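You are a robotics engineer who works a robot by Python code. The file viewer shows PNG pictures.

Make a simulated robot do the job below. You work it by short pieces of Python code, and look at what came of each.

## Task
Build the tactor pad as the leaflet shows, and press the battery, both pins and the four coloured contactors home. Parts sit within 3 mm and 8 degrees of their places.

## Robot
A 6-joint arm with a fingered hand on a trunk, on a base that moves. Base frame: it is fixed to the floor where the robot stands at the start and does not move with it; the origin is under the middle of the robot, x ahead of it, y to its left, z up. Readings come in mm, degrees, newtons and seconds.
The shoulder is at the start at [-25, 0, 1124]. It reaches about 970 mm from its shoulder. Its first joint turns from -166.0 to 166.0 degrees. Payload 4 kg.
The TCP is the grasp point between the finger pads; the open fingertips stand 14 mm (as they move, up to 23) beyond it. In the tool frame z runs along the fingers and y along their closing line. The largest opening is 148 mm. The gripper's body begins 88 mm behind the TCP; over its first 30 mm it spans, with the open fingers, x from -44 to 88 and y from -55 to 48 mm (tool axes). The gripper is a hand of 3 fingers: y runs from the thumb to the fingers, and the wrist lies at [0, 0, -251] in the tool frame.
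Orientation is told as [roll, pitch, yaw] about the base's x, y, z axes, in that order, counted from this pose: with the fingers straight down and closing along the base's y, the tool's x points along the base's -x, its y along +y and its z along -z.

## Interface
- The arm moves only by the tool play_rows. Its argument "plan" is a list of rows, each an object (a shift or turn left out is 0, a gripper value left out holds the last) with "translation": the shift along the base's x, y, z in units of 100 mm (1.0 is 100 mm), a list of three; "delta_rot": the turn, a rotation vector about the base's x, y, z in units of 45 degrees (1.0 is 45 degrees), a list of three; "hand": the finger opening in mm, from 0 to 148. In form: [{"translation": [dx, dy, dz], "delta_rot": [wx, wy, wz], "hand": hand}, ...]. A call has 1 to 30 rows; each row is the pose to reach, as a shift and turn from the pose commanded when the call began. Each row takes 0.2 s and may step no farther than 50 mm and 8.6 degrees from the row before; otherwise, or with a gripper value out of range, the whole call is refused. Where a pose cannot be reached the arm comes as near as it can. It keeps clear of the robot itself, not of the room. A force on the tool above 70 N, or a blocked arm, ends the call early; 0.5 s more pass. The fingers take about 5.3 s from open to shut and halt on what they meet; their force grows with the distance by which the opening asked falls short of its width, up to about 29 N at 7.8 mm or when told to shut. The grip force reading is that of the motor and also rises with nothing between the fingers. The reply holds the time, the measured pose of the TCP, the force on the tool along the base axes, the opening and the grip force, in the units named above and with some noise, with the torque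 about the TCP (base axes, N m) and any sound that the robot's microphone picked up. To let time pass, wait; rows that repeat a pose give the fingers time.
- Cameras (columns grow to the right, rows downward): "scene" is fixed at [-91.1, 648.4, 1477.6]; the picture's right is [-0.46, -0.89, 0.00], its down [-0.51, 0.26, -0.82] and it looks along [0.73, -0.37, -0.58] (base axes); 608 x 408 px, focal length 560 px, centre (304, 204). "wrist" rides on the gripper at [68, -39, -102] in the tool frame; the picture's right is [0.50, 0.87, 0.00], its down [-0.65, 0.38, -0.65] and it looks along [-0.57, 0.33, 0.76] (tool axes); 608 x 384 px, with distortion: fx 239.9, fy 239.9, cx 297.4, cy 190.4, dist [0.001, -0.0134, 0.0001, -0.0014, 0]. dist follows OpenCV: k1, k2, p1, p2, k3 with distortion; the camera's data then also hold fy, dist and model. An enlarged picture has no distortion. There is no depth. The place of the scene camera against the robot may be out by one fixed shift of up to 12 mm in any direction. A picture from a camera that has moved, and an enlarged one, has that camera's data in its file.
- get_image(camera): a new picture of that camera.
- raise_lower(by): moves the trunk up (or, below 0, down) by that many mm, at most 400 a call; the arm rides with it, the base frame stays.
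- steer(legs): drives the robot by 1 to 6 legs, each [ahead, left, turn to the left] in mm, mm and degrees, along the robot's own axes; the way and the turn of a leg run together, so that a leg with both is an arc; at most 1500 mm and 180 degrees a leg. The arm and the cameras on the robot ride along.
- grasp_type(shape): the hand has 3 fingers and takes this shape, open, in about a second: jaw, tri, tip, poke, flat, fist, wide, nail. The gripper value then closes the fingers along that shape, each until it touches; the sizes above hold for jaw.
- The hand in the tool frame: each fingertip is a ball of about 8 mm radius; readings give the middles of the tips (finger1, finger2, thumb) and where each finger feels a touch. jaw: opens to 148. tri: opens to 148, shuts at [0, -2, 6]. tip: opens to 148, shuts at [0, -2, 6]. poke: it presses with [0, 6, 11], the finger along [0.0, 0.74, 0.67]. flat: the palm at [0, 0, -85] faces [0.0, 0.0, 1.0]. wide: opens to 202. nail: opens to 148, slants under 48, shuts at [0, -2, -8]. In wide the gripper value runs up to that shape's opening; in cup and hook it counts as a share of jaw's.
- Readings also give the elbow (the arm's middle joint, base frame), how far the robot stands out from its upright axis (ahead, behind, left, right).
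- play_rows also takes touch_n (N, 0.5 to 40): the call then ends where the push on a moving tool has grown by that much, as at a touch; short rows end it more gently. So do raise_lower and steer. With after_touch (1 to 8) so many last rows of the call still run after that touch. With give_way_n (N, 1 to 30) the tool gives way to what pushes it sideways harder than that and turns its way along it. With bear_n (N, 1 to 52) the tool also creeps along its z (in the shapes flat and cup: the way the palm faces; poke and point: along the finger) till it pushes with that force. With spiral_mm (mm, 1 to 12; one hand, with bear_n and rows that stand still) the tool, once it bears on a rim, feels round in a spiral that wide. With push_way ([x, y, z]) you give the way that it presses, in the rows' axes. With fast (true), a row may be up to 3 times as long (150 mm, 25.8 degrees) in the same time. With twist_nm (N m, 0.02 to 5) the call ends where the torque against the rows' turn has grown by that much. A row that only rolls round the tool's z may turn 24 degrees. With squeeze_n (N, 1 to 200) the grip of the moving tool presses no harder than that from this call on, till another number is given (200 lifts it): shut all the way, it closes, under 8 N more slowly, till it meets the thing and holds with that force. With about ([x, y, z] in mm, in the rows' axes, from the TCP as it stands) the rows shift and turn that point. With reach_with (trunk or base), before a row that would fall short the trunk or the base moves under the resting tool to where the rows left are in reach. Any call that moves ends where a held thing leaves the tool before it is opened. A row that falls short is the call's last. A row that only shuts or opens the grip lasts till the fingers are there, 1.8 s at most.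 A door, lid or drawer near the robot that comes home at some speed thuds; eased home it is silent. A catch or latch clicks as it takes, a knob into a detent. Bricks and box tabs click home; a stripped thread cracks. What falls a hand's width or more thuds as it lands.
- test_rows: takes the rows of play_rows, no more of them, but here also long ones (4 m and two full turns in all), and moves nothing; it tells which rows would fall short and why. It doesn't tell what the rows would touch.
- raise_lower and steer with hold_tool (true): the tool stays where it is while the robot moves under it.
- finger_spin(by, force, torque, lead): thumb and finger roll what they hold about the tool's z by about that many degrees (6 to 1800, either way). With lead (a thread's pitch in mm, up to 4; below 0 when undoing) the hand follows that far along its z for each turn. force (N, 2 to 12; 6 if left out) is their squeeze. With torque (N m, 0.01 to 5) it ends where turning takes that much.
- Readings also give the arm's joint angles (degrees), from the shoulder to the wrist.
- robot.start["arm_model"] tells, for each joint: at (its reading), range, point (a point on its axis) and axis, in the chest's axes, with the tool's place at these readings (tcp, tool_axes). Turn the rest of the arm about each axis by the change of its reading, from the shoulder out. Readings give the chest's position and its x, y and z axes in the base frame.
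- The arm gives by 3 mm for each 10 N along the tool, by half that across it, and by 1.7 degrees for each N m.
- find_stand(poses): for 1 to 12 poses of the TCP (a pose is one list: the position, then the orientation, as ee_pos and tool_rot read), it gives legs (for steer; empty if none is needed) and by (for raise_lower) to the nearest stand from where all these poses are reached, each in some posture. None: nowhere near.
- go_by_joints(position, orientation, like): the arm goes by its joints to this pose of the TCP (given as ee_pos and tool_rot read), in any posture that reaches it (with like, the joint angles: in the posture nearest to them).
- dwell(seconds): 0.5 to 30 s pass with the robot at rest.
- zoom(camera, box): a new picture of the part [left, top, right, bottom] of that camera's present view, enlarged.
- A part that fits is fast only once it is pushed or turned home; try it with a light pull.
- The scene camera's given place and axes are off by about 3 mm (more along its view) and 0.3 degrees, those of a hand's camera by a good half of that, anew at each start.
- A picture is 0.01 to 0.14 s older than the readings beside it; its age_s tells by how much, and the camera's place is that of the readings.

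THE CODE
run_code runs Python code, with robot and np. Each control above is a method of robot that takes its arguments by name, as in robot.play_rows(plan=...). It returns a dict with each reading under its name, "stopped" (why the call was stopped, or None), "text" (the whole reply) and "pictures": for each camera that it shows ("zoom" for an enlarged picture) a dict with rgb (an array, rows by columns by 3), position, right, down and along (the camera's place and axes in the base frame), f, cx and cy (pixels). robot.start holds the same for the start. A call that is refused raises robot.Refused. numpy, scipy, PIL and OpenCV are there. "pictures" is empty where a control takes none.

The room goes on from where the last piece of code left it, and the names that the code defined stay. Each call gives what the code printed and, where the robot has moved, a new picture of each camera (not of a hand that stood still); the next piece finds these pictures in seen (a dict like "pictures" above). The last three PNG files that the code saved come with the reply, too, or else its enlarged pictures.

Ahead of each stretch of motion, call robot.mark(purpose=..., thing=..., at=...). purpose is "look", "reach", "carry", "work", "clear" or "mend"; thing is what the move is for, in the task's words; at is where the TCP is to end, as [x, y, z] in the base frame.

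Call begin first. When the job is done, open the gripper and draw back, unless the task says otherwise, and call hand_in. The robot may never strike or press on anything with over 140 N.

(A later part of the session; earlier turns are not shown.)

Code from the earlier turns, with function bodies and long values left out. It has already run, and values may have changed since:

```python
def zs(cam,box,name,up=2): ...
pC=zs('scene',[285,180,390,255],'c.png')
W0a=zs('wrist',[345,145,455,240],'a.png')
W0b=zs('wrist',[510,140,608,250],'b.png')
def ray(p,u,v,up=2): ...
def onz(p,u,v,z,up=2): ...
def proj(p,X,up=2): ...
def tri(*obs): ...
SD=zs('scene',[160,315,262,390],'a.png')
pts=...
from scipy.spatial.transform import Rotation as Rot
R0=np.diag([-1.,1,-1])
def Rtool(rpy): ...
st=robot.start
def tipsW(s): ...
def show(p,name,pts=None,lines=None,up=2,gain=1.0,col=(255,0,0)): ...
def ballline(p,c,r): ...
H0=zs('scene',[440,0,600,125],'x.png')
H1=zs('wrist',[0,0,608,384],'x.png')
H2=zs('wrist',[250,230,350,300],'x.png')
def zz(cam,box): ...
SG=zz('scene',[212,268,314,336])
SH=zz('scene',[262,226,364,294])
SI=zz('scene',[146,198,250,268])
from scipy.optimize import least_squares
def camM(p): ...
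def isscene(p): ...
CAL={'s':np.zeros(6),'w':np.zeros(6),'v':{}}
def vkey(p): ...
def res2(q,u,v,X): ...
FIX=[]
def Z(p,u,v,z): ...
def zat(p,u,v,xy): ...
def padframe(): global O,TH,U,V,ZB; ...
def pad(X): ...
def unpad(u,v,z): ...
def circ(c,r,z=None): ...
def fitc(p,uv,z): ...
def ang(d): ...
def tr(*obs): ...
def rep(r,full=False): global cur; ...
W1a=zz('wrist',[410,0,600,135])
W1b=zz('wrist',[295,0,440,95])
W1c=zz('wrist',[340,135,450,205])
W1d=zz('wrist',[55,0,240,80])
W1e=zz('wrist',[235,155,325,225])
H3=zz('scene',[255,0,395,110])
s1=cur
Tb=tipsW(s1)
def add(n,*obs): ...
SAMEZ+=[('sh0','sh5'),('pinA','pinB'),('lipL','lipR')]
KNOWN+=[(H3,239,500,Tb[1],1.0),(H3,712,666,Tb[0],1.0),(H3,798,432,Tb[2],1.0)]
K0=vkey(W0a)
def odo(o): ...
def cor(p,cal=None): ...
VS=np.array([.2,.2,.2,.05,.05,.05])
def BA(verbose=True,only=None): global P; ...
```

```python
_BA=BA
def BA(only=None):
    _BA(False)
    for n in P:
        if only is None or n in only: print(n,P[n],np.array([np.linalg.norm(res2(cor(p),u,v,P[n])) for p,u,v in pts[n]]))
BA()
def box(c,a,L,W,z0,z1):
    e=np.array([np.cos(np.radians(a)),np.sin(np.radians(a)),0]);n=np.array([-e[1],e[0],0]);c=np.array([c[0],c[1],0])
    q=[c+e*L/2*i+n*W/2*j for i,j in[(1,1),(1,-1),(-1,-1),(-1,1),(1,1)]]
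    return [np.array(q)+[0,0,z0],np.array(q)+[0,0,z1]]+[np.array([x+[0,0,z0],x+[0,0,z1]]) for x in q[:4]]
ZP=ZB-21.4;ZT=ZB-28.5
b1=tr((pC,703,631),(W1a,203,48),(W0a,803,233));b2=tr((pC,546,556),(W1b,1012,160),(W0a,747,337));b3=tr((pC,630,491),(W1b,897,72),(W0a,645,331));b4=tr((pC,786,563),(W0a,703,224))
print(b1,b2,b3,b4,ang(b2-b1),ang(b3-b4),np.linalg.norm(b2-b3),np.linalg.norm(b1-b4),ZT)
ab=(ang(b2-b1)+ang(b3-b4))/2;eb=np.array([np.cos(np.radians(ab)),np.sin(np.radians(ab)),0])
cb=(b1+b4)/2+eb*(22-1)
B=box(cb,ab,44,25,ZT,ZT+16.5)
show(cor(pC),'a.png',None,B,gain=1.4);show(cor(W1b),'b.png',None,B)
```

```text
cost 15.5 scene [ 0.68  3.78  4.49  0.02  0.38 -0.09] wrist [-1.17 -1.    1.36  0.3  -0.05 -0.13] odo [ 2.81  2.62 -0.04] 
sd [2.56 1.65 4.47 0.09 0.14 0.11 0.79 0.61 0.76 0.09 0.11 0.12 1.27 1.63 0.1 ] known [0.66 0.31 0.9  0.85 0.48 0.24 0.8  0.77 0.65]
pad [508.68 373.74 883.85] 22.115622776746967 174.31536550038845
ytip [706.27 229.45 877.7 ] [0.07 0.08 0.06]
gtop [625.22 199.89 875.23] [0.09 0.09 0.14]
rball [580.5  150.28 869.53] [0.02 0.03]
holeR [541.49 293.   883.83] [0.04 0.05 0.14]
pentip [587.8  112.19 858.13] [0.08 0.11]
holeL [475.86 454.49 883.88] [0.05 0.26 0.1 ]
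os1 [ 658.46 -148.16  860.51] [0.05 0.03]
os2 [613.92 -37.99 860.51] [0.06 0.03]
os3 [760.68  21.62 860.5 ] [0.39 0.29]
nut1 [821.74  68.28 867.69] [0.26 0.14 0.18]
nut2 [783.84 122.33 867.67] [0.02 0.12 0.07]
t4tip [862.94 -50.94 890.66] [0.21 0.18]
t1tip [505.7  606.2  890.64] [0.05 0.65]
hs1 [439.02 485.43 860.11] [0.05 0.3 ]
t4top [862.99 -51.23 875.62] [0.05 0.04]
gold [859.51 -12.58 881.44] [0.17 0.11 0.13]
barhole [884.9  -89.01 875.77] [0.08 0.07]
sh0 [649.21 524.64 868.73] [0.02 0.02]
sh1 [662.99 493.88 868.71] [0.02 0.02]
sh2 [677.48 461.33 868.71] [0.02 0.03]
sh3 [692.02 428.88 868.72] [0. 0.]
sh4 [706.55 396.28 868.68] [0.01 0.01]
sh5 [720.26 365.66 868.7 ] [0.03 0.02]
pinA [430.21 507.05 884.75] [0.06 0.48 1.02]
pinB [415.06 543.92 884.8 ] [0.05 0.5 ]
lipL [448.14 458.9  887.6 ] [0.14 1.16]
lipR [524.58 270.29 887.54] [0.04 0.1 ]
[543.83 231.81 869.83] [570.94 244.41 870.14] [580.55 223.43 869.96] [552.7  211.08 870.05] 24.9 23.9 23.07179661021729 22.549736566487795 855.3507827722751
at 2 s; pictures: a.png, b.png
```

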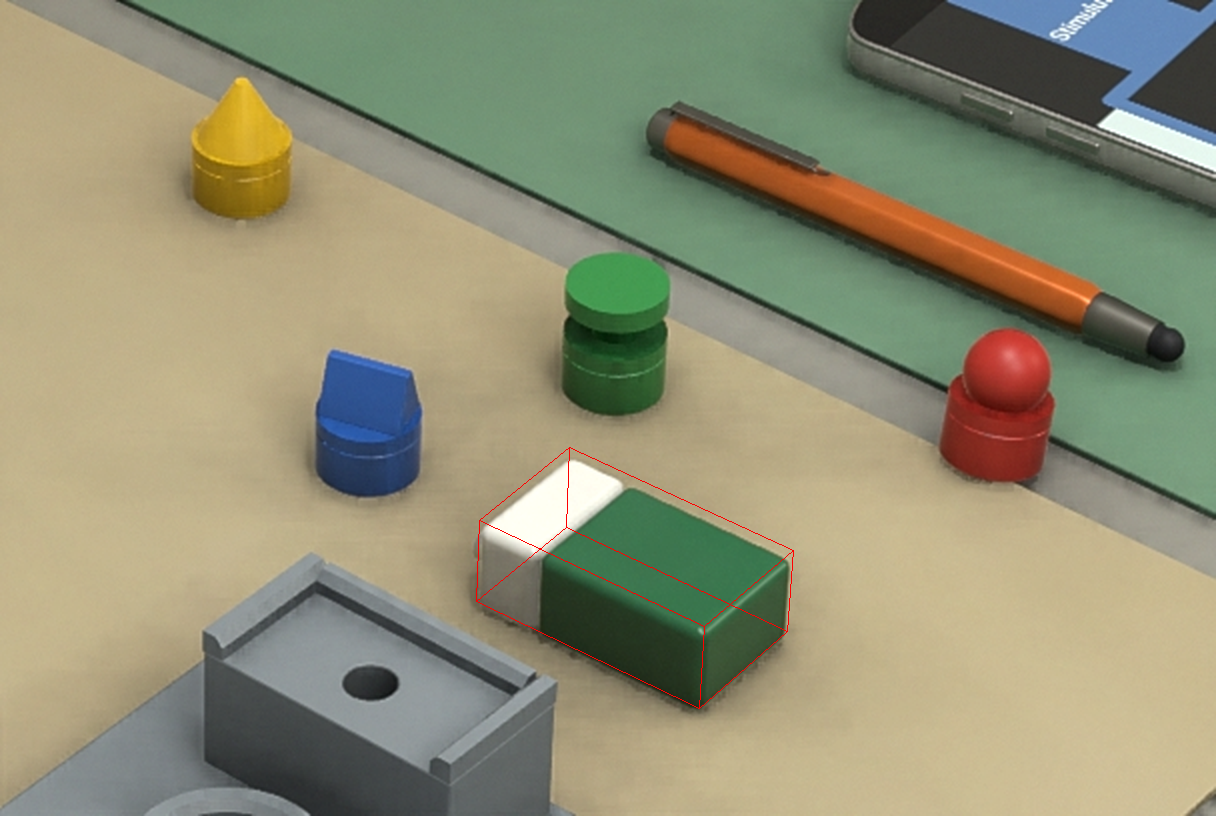

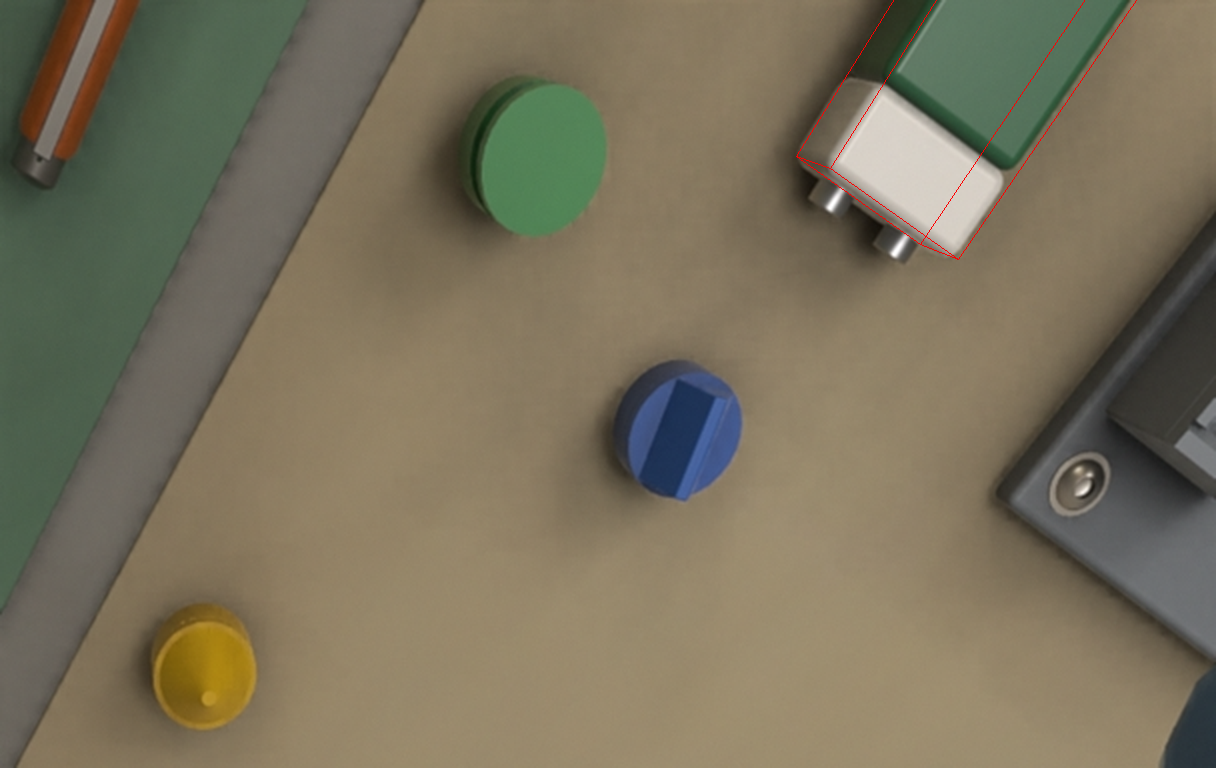

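```python
HAND=148.
YAW=20.9
def smoothpath(W,rad):
    W=[np.array(w,float) for w in W];out=[W[0]]
    for i in range(1,len(W)-1):
        a,b,c=W[i-1:i+2];la=np.linalg.norm(b-a);lb=np.linalg.norm(c-b)
        ra=min(rad,la*0.5);rb=min(rad,lb*0.5)
        p=b+(a-b)/max(la,1e-6)*ra;q=b+(c-b)/max(lb,1e-6)*rb
        out+=[(1-t)**2*p+2*t*(1-t)*b+t*t*q for t in np.linspace(0,1,15)]
    out.append(W[-1]);out=np.array(out);s=np.r_[0,np.cumsum(np.linalg.norm(np.diff(out,axis=0),axis=1))];return out,s
def curyaw():
    y=cur['tool_rot'][2];return y+360*round((YAW-y)/360)
def Rz(a): return Rot.from_euler('z',a,degrees=True)
def mkrows(W,yaw=None,hand=None,step=40,tilt=(0,0),rad=60,span=(0,1),hspan=(0,0.9),nmin=2):
    p0=np.array(cur['ee_pos']);y0=curyaw();Rc=Rot.from_euler('xyz',cur['tool_rot'],degrees=True)
    t0=(Rc*Rz(-y0)).as_rotvec();t1=np.radians([tilt[0],tilt[1],0])
    yaw=y0 if yaw is None else yaw
    path,s=smoothpath([p0]+list(W),rad)
    for n in range(nmin,200):
        t=np.arange(0,n+1)/n;e=0.25*t+0.75*(3*t*t-2*t**3)
        X=np.array([np.interp(e*s[-1],s,path[:,k]) for k in range(3)]).T
        g=np.clip((t-span[0])/(span[1]-span[0]),0,1);g=0.7*g+0.3*(3*g*g-2*g**3)
        ok=np.linalg.norm(np.diff(X,axis=0),axis=1).max()<=step and np.abs(np.diff(g)).max()*np.hypot(yaw-y0,np.degrees(np.linalg.norm(t1-t0)))<=8.4
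        if hand is not None and abs(hand-HAND)/(n*(hspan[1]-hspan[0]))>6.5: ok=False
        if ok: break
    rows=[]
    for i in range(1,n+1):
        R=Rot.from_rotvec(t0+(t1-t0)*g[i])*Rz(y0+(yaw-y0)*g[i])
        rv=(R*Rc.inv()).as_rotvec();dy=np.radians((yaw-y0)*g[i])
        if abs(dy)>2.5 and rv[2]*dy<0: rv=rv*(1-2*np.pi/np.linalg.norm(rv))
        row={'translation':[float(x) for x in (X[i]-p0)/100],'delta_rot':[float(x) for x in np.degrees(rv)/45]}
        if hand is not None and t[i]>=hspan[0]: row['hand']=float(hand)
        rows.append(row)
    return rows,yaw
def go(W,yaw=None,hand=None,opts={},**k):
    global HAND,YAW
    rows,yaw=mkrows(W,yaw,hand,**k)
    assert len(rows)<=30,len(rows)
    r=robot.play_rows(plan=rows,**opts)
    if hand is not None: HAND=hand
    YAW=yaw;print(len(rows),'rows; err',np.array(r['ee_pos'])-W[-1]);rep(r);return r
def rel(ds,hand=None,**opts):
    global HAND
    rows=[]
    for d in ds:
        row={'translation':[float(x)/100 for x in d[:3]]}
        if len(d)>3: row['delta_rot']=[0,0,float(d[3])/45]
        if hand is not None: row['hand']=float(hand)
        rows.append(row)
    r=robot.play_rows(plan=rows,**opts)
    if hand is not None: HAND=hand
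    rep(r);return r
def look(cam,X,w=102):
    p=robot.get_image(camera=cam)['pictures'][cam]
    q=cor(p);c=q['M'].T@(np.array(X)-q['position']);x,y=c[0]/c[2],c[1]/c[2]
    if cam=='wrist':
        r2=x*x+y*y;k=1+0.001*r2-0.0134*r2*r2;x,y=x*k,y*k
    u,v=x*p['f']+p['cx'],y*p['f']+p['cy'];H,Wd=p['rgb'].shape[:2];h=w*H/Wd
    u=np.clip(u,w/2,Wd-w/2);v=np.clip(v,h/2,H-h/2)
    return zz(cam,[u-w/2,v-h/2,u+w/2,v+h/2])
rb=(12.5+8)/0.866
gb=cb-eb*(22-(rb-8));gb[2]=ZT+12.5+6;print(gb,rb)
robot.mark(purpose='reach',thing='battery',at=gb.tolist())
r=go([gb+[0,0,110],gb+[0,0,35]],yaw=ab+30,hand=44)
```

```text
[561.62 227.51 873.85] 23.67205542725173
18 rows; err [-1.32  0.39  0.05]
time: 6.2 | ee_pos: [560.3, 227.9, 908.9] | tool_rot: [-0.1, 0.3, 54.5] | force: [0.7, -0.4, 0.4] | ft_torque: [0.04, -0.02, -0.04] | grip_width: 43.7 | finger_force: 0.1 | fingertips: [[26.1, 15.4, 6.6], [-26.2, 14.9, 5.9], [0.7, -29.7, 6.0]] | joints allow a turn about the tool's z of: [290.0, -50.0]
at 6 s; pictures: scene, wrist
```

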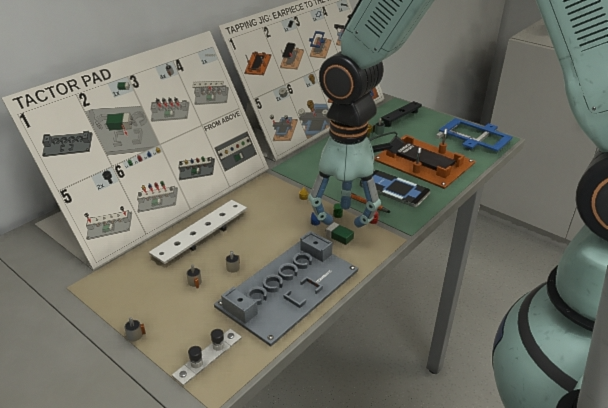

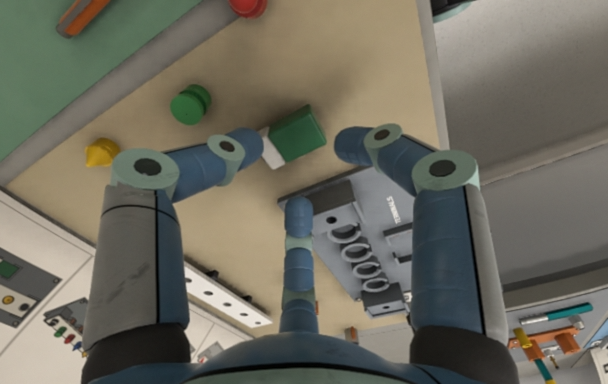

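```python
s2=cur
W2a=zz('wrist',[290,170,420,320]);show(cor(W2a),'a.png',[P['holeL'],P['holeR'],P['lipR'],P['lipL']],gain=1.3)
W2b=zz('wrist',[75,60,335,190]);show(cor(W2b),'b.png',[P['ytip'],P['gtop']],box(cb,ab,44,25,ZT,ZT+15.5),gain=1.3)
H4=look('scene',np.array(cur['ee_pos'])-[0,0,10],120);Tc=tipsW(cur);show(cor(H4),'c.png',Tc,[ballline(H4,c,8) for c in Tc],gain=1.4)
print(proj(cor(W2a),[P['holeL'],P['holeR'],P['lipR'],P['lipL']]),proj(cor(W2b),[P['ytip'],P['gtop']]),proj(cor(H4),Tc),vkey(W2a),vkey(W2b))
```

```text
[[764.2  711.52]
 [479.39 266.88]
 [603.49 168.67]
 [886.64 731.18]] [[ 52.79 586.22]
 [513.87 332.42]] [[758.46 459.69]
 [445.31 428.32]
 [627.1  288.17]] (np.float64(552.5), np.float64(150.6), np.float64(1012.7)) (np.float64(552.5), np.float64(150.6), np.float64(1012.7))
at 6 s; pictures: a.png, b.png, c.png
```

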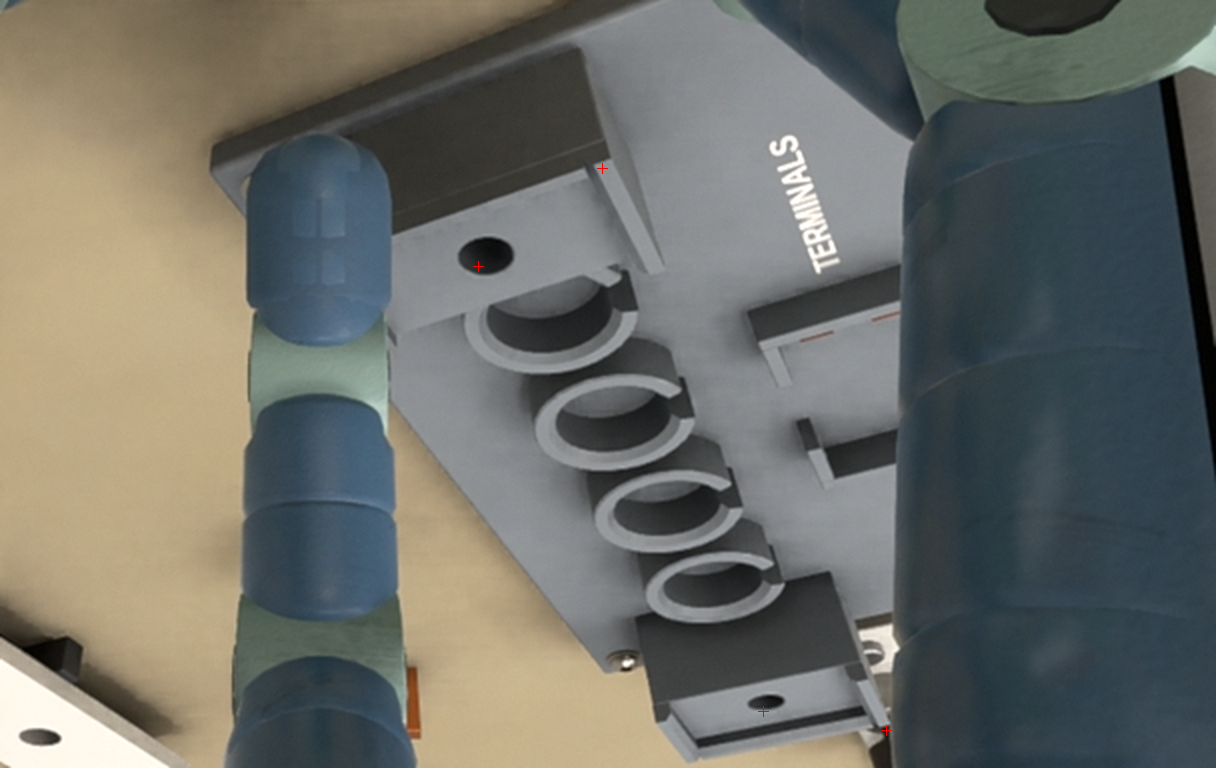

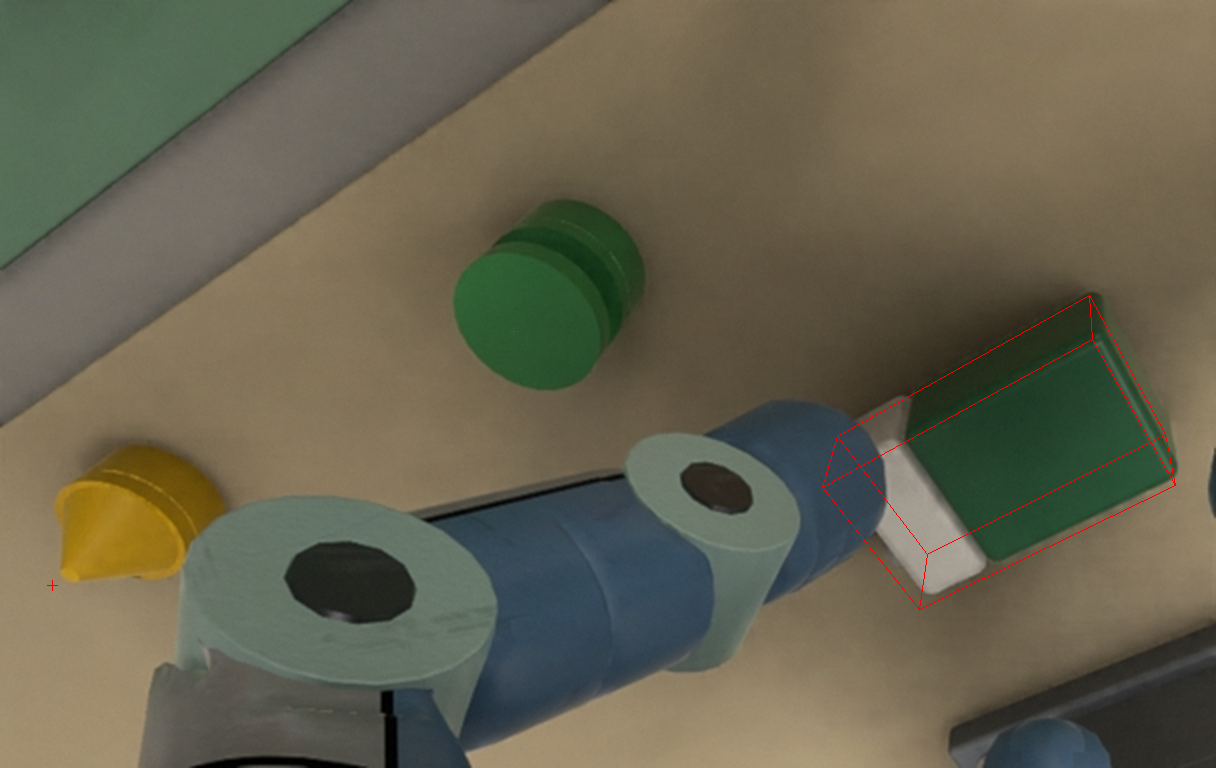

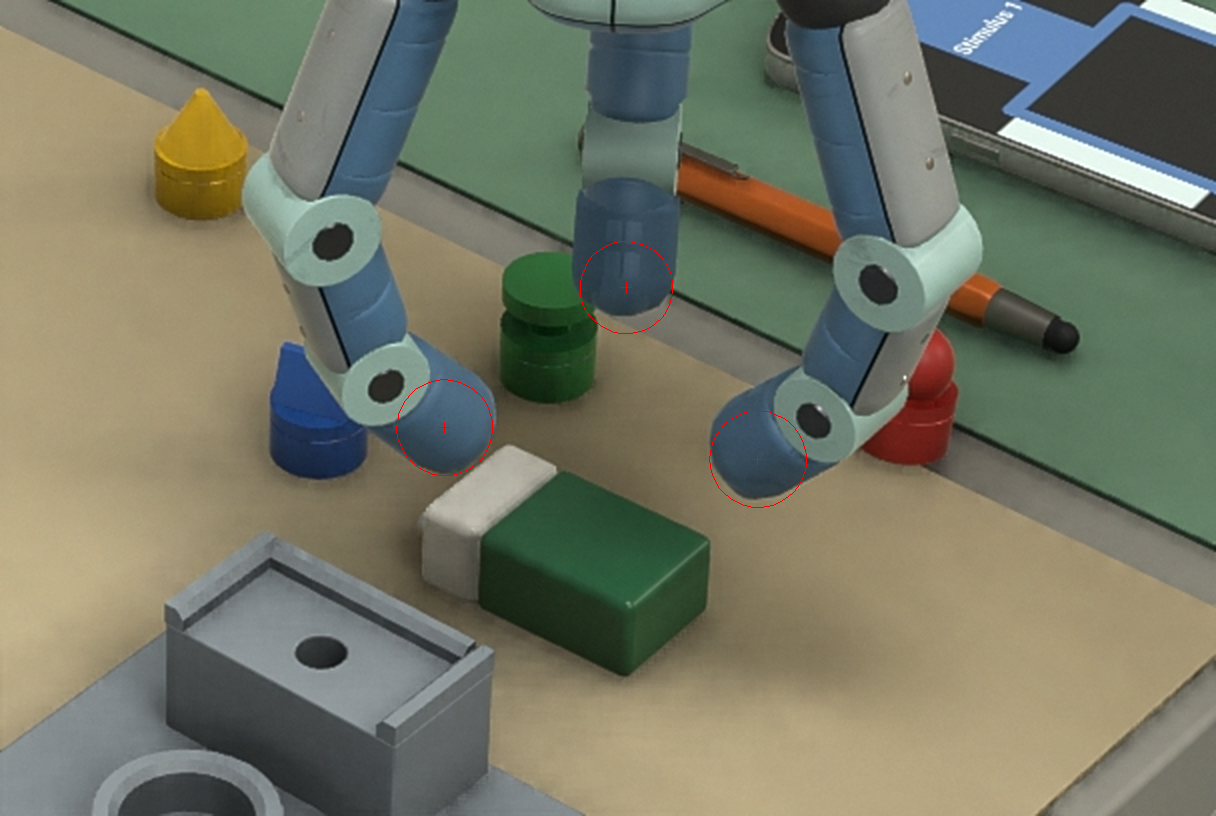

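```python
add('holeR',(W2a,486,255.5));add('holeL',(W2a,766,703));add('ytip',(W2b,70,576));add('gtop',(W2b,527,321));add('lipR',(W2a,609,158))
pts['lipL']=[(SG,389,517),(W2a,890,727)]
pts['pinA']=pts['pinA'][:2]
KNOWN+=[(H4,758,452,Tc[0],1.0),(H4,446,424,Tc[1],1.0),(H4,626,272,Tc[2],1.5),(W2a,319.5,196,Tc[1],1.0)]
BA()
q=cor(W2a);print(proj(q,[P['sh%d'%i] for i in range(6)]),proj(q,Tc[1]))
def fingerpt(p,u,v,s,i,lat):
    R=Rtool(s['tool_rot']);a=np.radians([30,150,270][i]);er=R@np.array([np.cos(a),np.sin(a),0]);et=np.cross([0,0,1],er)
    o,d=ray(cor(p),u,v);c=np.array(s['ee_pos']);sg=np.sign((o-c)@et);X=o+d*((c+sg*lat*et-o)@et)/(d@et)-c
    return np.array([X@er,X[2]])
print([fingerpt(H4,*uv,s2,1,l) for uv,l in [((385,385),8.7),((332,241),9.5)]],[fingerpt(H4,*uv,s2,0,l) for uv,l in [((813,419),8.7),((878,284),9.5)]],[fingerpt(W2b,*uv,s2,2,l) for uv,l in [((716,487),8.7),((350,582),9.5)]])
```

```text
cost 16.6 scene [ 0.14  5.01 -1.46  0.    0.4  -0.1 ] wrist [-1.63 -0.53  0.59  0.36 -0.08 -0.16] odo [ 1.49  1.2  -0.07] 
sd [2.09 1.31 1.74 0.08 0.12 0.08 0.5  0.51 0.5  0.07 0.09 0.1  0.75 1.22 0.09] known [1.28 0.17 1.11 1.02 1.36 0.33 0.94 0.95 1.   0.53 0.93 1.34 0.41]
pad [507.87 374.58 881.93] 22.06399576694581 175.459459898865
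ytip [706.76 229.34 875.72] [0.12 0.2  0.02 0.22]
gtop [625.15 199.47 873.28] [0.14 0.13 0.09 0.12]
rball [580.11 149.57 867.61] [0.02 0.02]
holeR [540.83 293.28 881.93] [0.04 0.12 0.07 0.12]
pentip [587.46 111.2  856.13] [0.07 0.09]
holeL [474.92 455.89 881.94] [0.04 0.36 0.07 0.19]
os1 [ 658.68 -151.16  858.44] [0.09 0.05]
os2 [613.8  -40.1  858.44] [0.11 0.04]
os3 [761.61  19.9  858.42] [0.4  0.31]
nut1 [823.23  66.83 865.57] [0.25 0.1  0.14]
nut2 [785.02 121.33 865.55] [0.05 0.11 0.07]
t4tip [864.7  -53.25 888.72] [0.22 0.19]
t1tip [504.99 608.68 888.7 ] [0.06 0.69]
hs1 [437.73 487.07 858.08] [0.06 0.32]
t4top [864.76 -53.55 873.56] [0.04 0.04]
gold [861.28 -14.63 879.42] [0.15 0.13 0.15]
barhole [886.86 -91.64 873.69] [0.09 0.08]
sh0 [649.41 526.5  866.66] [0.03 0.04]
sh1 [663.28 495.53 866.64] [0.03 0.04]
sh2 [677.85 462.76 866.66] [0.03 0.04]
sh3 [692.48 430.09 866.69] [0.01 0.01]
sh4 [707.11 397.27 866.66] [0.02 0.02]
sh5 [720.91 366.44 866.66] [0.04 0.04]
pinA [428.78 508.97 883.09] [0.06 0.35]
pinB [413.53 546.   883.09] [0.07 0.44]
lipL [446.72 460.38 885.96] [0.08 0.5 ]
lipR [523.85 270.44 885.82] [0.1  0.05 0.06]
[[ 111.04  782.23]
 [  39.5   738.96]
 [ -45.17  687.7 ]
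 [-141.32  629.77]
 [-251.49  562.94]
 [-370.88  490.88]] [[321.34 198.68]]
[array([45.28, 11.21]), array([55.56, 43.3 ])] [array([45.73, 12.01]), array([56.06, 43.95])] [array([40.21, 15.74]), array([58.11, 44.6 ])]
at 6 s; pictures: none, as the robot has not moved
```

```python
ZP=ZB-21.55;ZT=ZB-28.7
b1=tr((pC,703,631),(W1a,203,48),(W0a,803,233),(W2b,1172,473));b2=tr((pC,546,556),(W1b,1012,160),(W0a,747,337),(W2b,996,556));b3=tr((pC,630,491),(W1b,897,72),(W0a,645,331));b4=tr((pC,786,563),(W0a,703,224),(W2b,1100,340))
print(b1,b2,b3,b4,ang(b2-b1),ang(b3-b4),ZT)
ab=(ang(b2-b1)+ang(b3-b4))/2;eb=np.array([np.cos(np.radians(ab)),np.sin(np.radians(ab)),0])
cb=(b1+b4)/2+eb*(22-1)
B=box(cb,ab,44,25,ZT,ZT+15.5)
show(cor(H4),'a.png',None,B,gain=1.4);show(cor(W2b),'b.png',None,B,gain=1.4)
def fingerpts(pos,yaw,w):
    r=w/2+8;sl=np.radians(41+(44-w)*0.3);out=[]
    prof=np.array([[r,-6],[r+24*np.sin(sl),-6+24*np.cos(sl)],[r+24*np.sin(sl)+12,-6+24*np.cos(sl)+31]])
    pr=np.r_[np.linspace(prof[0],prof[1],13),np.linspace(prof[1],prof[2],10)];rad=np.r_[np.linspace(8,8.8,13),np.full(10,9.3)]
    for a in (150,30,-90):
        a=np.radians(a+yaw);out.append(np.c_[pos[0]+pr[:,0]*np.cos(a),pos[1]+pr[:,0]*np.sin(a),pos[2]+pr[:,1],rad])
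    return np.concatenate(out)
def dbox(F,c,a,L,W,z1):
    e=np.array([np.cos(np.radians(a)),np.sin(np.radians(a))]);n=np.array([-e[1],e[0]]);d=F[:,:2]-c[:2]
    q=np.c_[np.abs(d@e)-L/2,np.abs(d@n)-W/2,F[:,2]-z1];return round(float((np.linalg.norm(np.maximum(q,0),axis=1)-F[:,3]).min()),1)
def dcyl(F,c,r,z1):
    q=np.c_[np.linalg.norm(F[:,:2]-c[:2],axis=1)-r,F[:,2]-z1];return round(float((np.linalg.norm(np.maximum(q,0),axis=1)-F[:,3]).min()),1)
gb=cb-eb*(22-(rb-8));gb[2]=ZT+12.5+6;print(gb,pad(gb))
for w in (44,40,38,31): print(w,dbox(fingerpts(gb,ab+30,w),unpad(89.6,0,0),TH,48.5,26.2,ZB+4))
ZW=ZP+8.2
HL=[pad(Z(SG,u,v,ZW)) for u,v in [(853,320),(1047,436),(868,308),(933,259),(947,267),(1112,367),(1126,376),(882,316),(1047,417)]]
HR=[pad(Z(SH,u,v,ZW)) for u,v in [(457,661),(471,669),(533,602),(533,620),(724,713),(697,714),(635,765),(649,773)]]
print(np.array(HL)[:,:2].T,np.array(HR)[:,:2].T)
print([pad(Z(SH,u,v,ZP)) for u,v in [(472,709),(534,661),(636,806)]],[pad(Z(SG,u,v,ZP)) for u,v in [(947,307)]])
SJ=zz('scene',[278,272,326,312]);show(SJ,'c.png',gain=1.4)
```

```text
[543.1  231.76 868.01] [570.44 244.26 868.11] [580.15 223.25 868.05] [552.15 210.85 868.14] 24.6 23.9 853.2330499544546
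[561.   227.33 871.73] [156.43  -6.07 -10.2 ]
44 2.6
40 3.8
38 4.5
31 6.7
[[-28.28 -27.65 -25.41 -13.26 -13.19 -13.08 -13.14 -25.32 -25.14]
 [-32.21 -64.45 -32.21 -32.57 -34.92 -62.78 -65.16 -34.54 -62.28]] [[ 10.93  10.98  26.17  23.5   26.2   23.76  11.16  11.2 ]
 [-32.23 -34.62 -32.45 -34.71 -65.05 -62.5  -62.4  -64.71]]
[array([ 11.91, -34.02, -21.55]), array([ 24.31, -34.29, -21.55]), array([ 12.04, -62.02, -21.55])] [array([-12.4 , -34.14, -21.55])]
at 6 s; pictures: a.png, b.png, c.png
```

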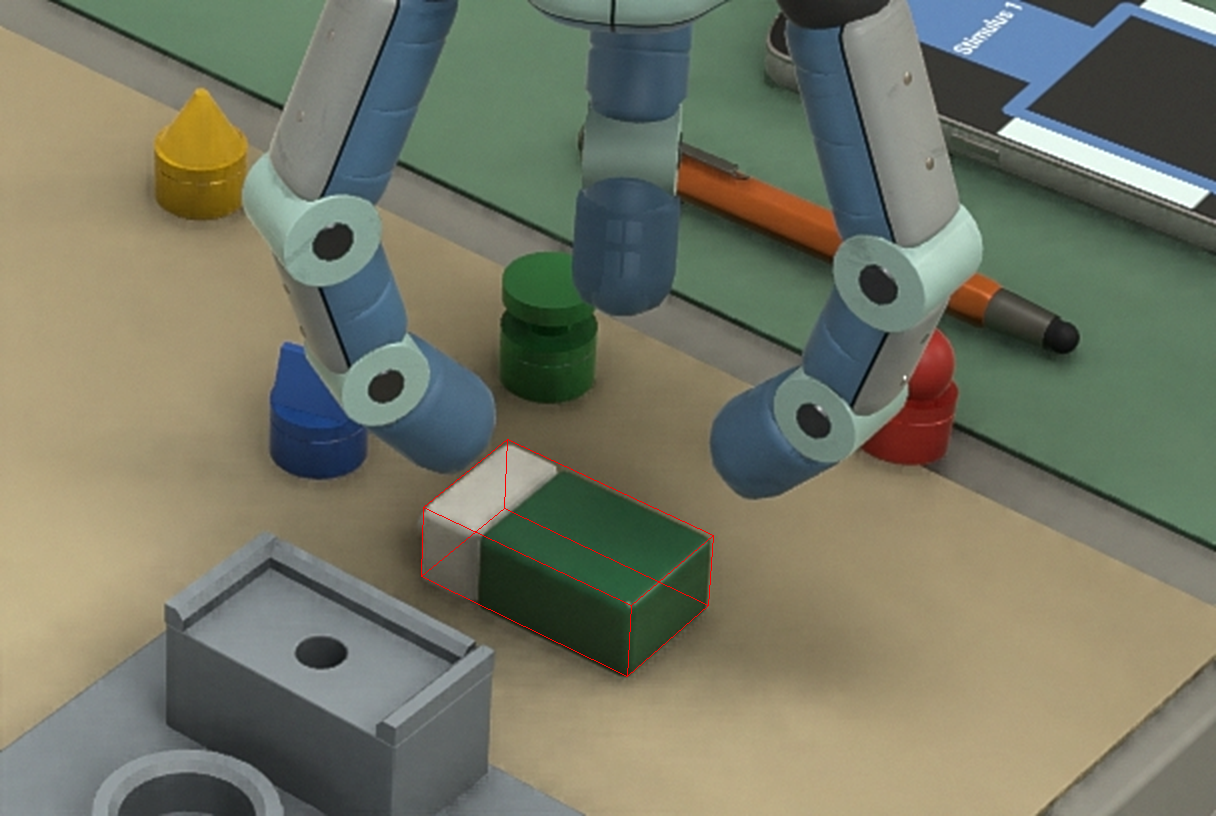

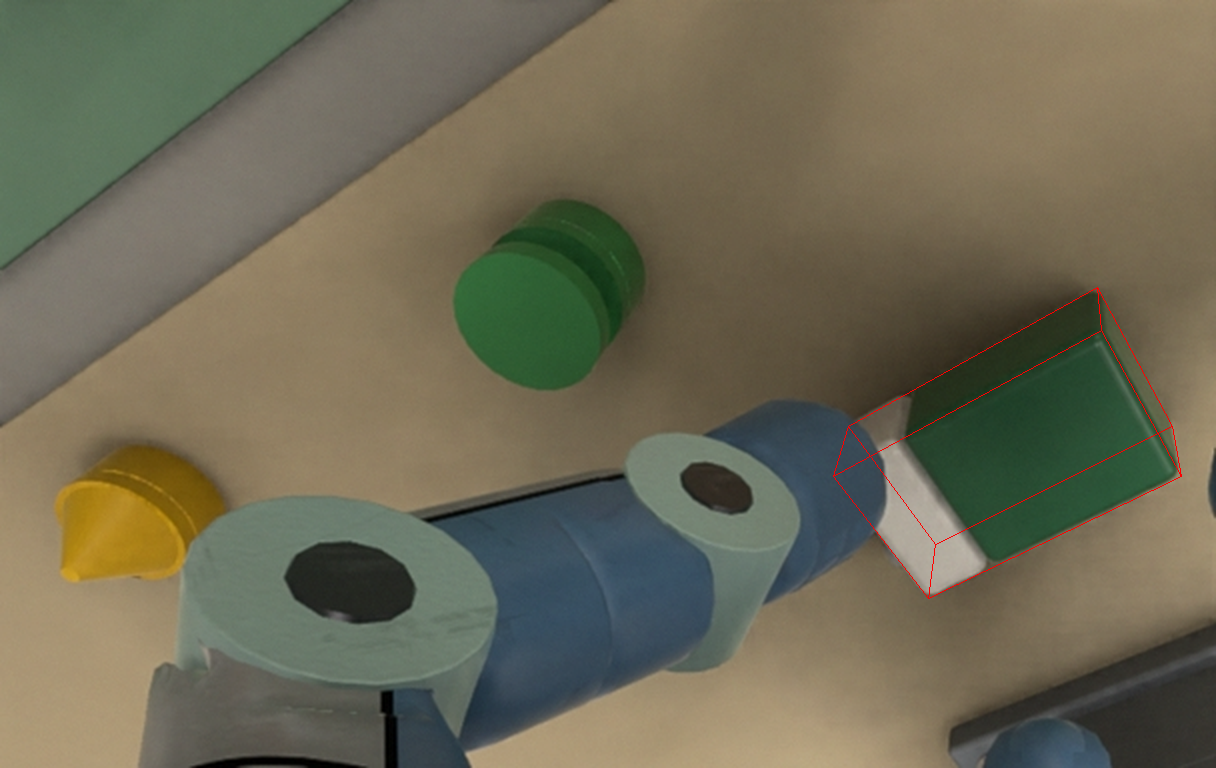

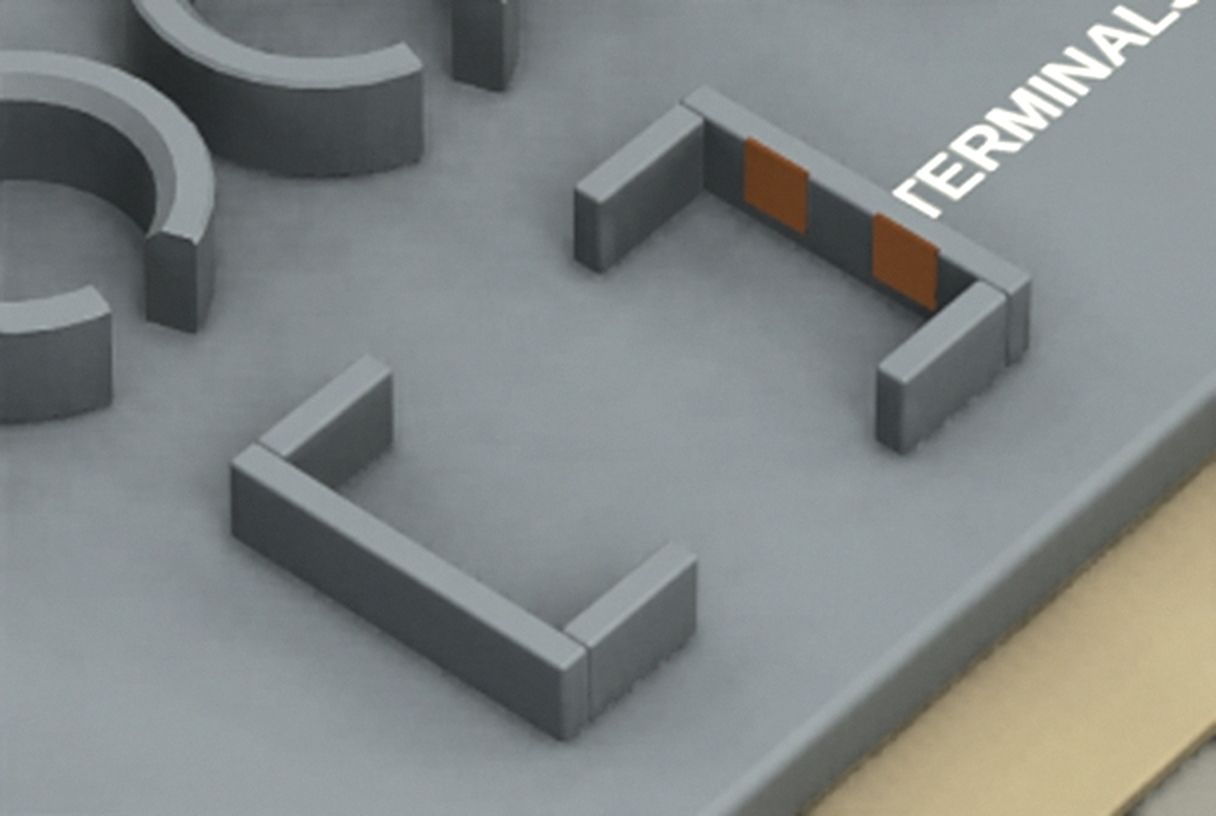

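```python
gb[2]=ZT+11.5+6
r=go([gb+[0,0,15],gb],yaw=ab+30,hand=39,step=12,opts=dict(touch_n=6))
if r['stopped'] is None and np.linalg.norm(np.array(r['ee_pos'])-gb)<1.0:
    r=rel([[0,0,0]],hand=24,squeeze_n=10)
def both(X=None,lines=None,pts_=None,ws=102,ww=130,gain=1.4):
    global Sx,Wx
    X=np.array(cur['ee_pos'])-[0,0,10] if X is None else X
    Sx=look('scene',X,ws);Wx=look('wrist',X,ww)
    show(cor(Sx),'a.png',pts_,lines,gain=gain);show(cor(Wx),'b.png',pts_,lines,gain=gain)
both(lines=box(cb,ab,44,25,ZT,ZT+15.2),ww=170)
```

```text
5 rows; err [ 1.4   0.17 -1.03]
time: 8.1 | ee_pos: [562.4, 227.5, 869.7] | tool_rot: [0.0, -0.3, 54.5] | force: [0.1, -0.1, -0.2] | ft_torque: [0.01, -0.01, -0.01] | grip_width: 38.7 | finger_force: 0.1 | fingertips: [[23.1, 12.2, 5.6], [-23.3, 14.7, 5.8], [0.6, -28.0, 5.5]] | joints allow a turn about the tool's z of: [290.0, -50.0]
at 8 s; pictures: scene, wrist, a.png, b.png
```

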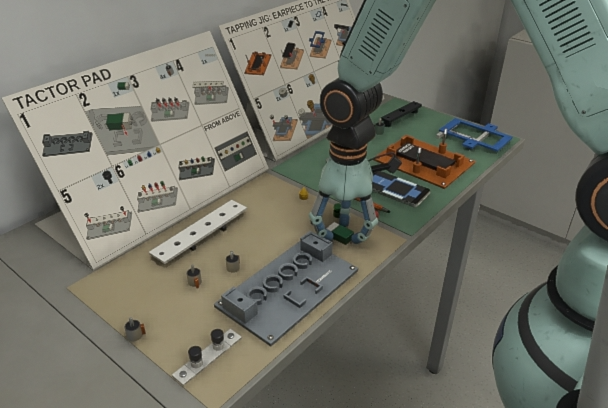

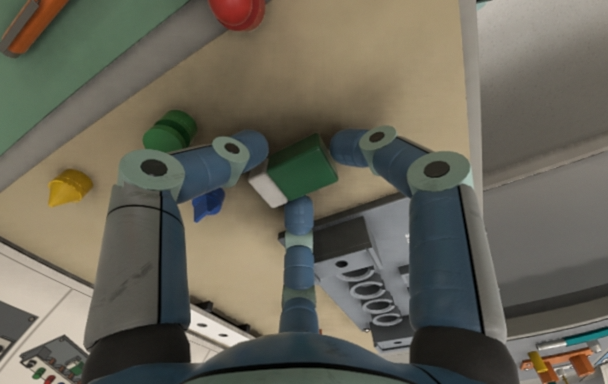

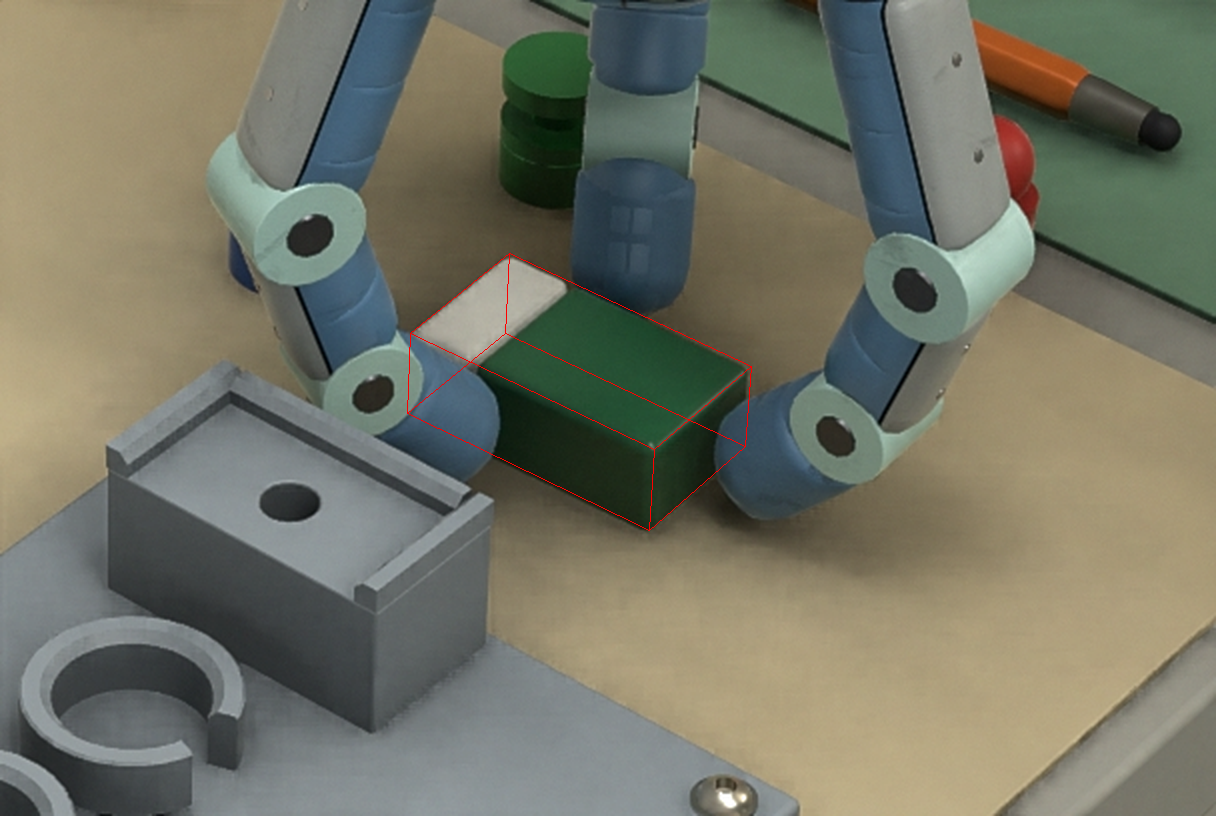

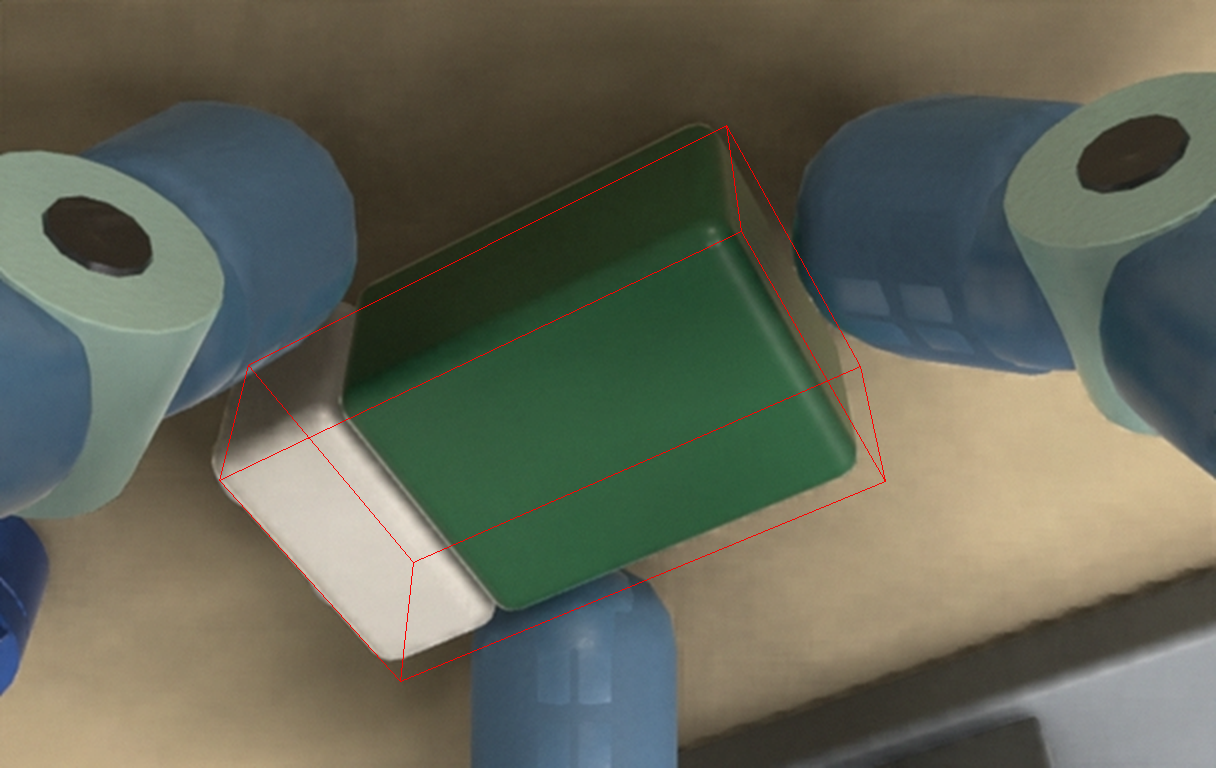

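```python
g=robot.get_image(camera='wrist');print(g['text'],g.keys())
M0=camM(st['pictures']['wrist']);Mtc=Rtool(st['tool_rot']).T@M0;ptc=Rtool(st['tool_rot']).T@(st['pictures']['wrist']['position']-st['ee_pos']);print(Mtc,ptc)
def tcpof(p):
    R=(p['M'] if 'M' in p else camM(p))@Mtc.T;return p['position']-R@ptc,Rot.from_matrix(R@R0.T).as_euler('xyz',degrees=True)
for p in (W1a,W2a,Wx,g['pictures']['wrist'],cur['pictures']['wrist'],s2['pictures']['wrist']): print(tcpof(p),p['age_s'])
W3b=Wx;S3=Sx;s3=cur
W3a=zz('wrist',[305,205,425,345]);show(cor(W3a),'a.png',[P['holeL'],P['holeR'],P['lipR'],P['lipL']],gain=1.3)
W3c=zz('wrist',[30,0,290,215]);show(cor(W3c),'b.png',[P['ytip'],P['gtop'],P['rball']],gain=1.3)
print(proj(cor(W3a),[P['holeL'],P['holeR'],P['lipR'],P['lipL']]),proj(cor(W3c),[P['ytip'],P['gtop'],P['rball']]))
```

```text
taken dict_keys(['stopped', 'text', 'taken', 'pictures'])
[[ 0.5  -0.65 -0.57]
 [ 0.87  0.38  0.33]
 [ 0.   -0.65  0.76]] [  66.6  -38.1 -104.1]
Traceback (most recent call last):
  File "code26", line 6, in <module>
    for p in (W1a,W2a,Wx,g['pictures']['wrist'],cur['pictures']['wrist'],s2['pictures']['wrist']): print(tcpof(p),p['age_s'])
                                                ~~~~~~~~~~~~~~~^^^^^^^^^
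KeyError: 'wrist'
at 8 s; pictures: none, as the robot has not moved
```

```python
for p in (W1a,W2a,Wx,g['pictures']['wrist']): print(tcpof(p),p['age_s'])
W3b=Wx;S3=Sx;s3=cur
W3a=zz('wrist',[305,205,425,345]);show(cor(W3a),'a.png',[P['holeL'],P['holeR'],P['lipR'],P['lipL']],gain=1.3)
W3c=zz('wrist',[30,0,290,215]);show(cor(W3c),'b.png',[P['ytip'],P['gtop'],P['rball']],gain=1.3)
print(proj(cor(W3a),[P['holeL'],P['holeR'],P['lipR'],P['lipL']]),proj(cor(W3c),[P['ytip'],P['gtop'],P['rball']]))
```

```text
(array([ 710.07,  193.57, 1107.84]), array([ 0.05, -0.01, 20.94])) 0.123
(array([559.84, 226.49, 908.24]), array([ 0.05,  0.34, 54.42])) 0.122
(array([563.91, 225.54, 866.83]), array([ 0.08, -0.15, 54.42])) 0.119
(array([563.91, 225.54, 866.83]), array([ 0.08, -0.15, 54.42])) 0.119
[[798.3  767.88]
 [490.51 336.28]
 [661.23 244.44]
 [946.41 794.96]] [[242.05 742.98]
 [642.69 535.93]
 [875.98  23.44]]
at 8 s; pictures: a.png, b.png
```

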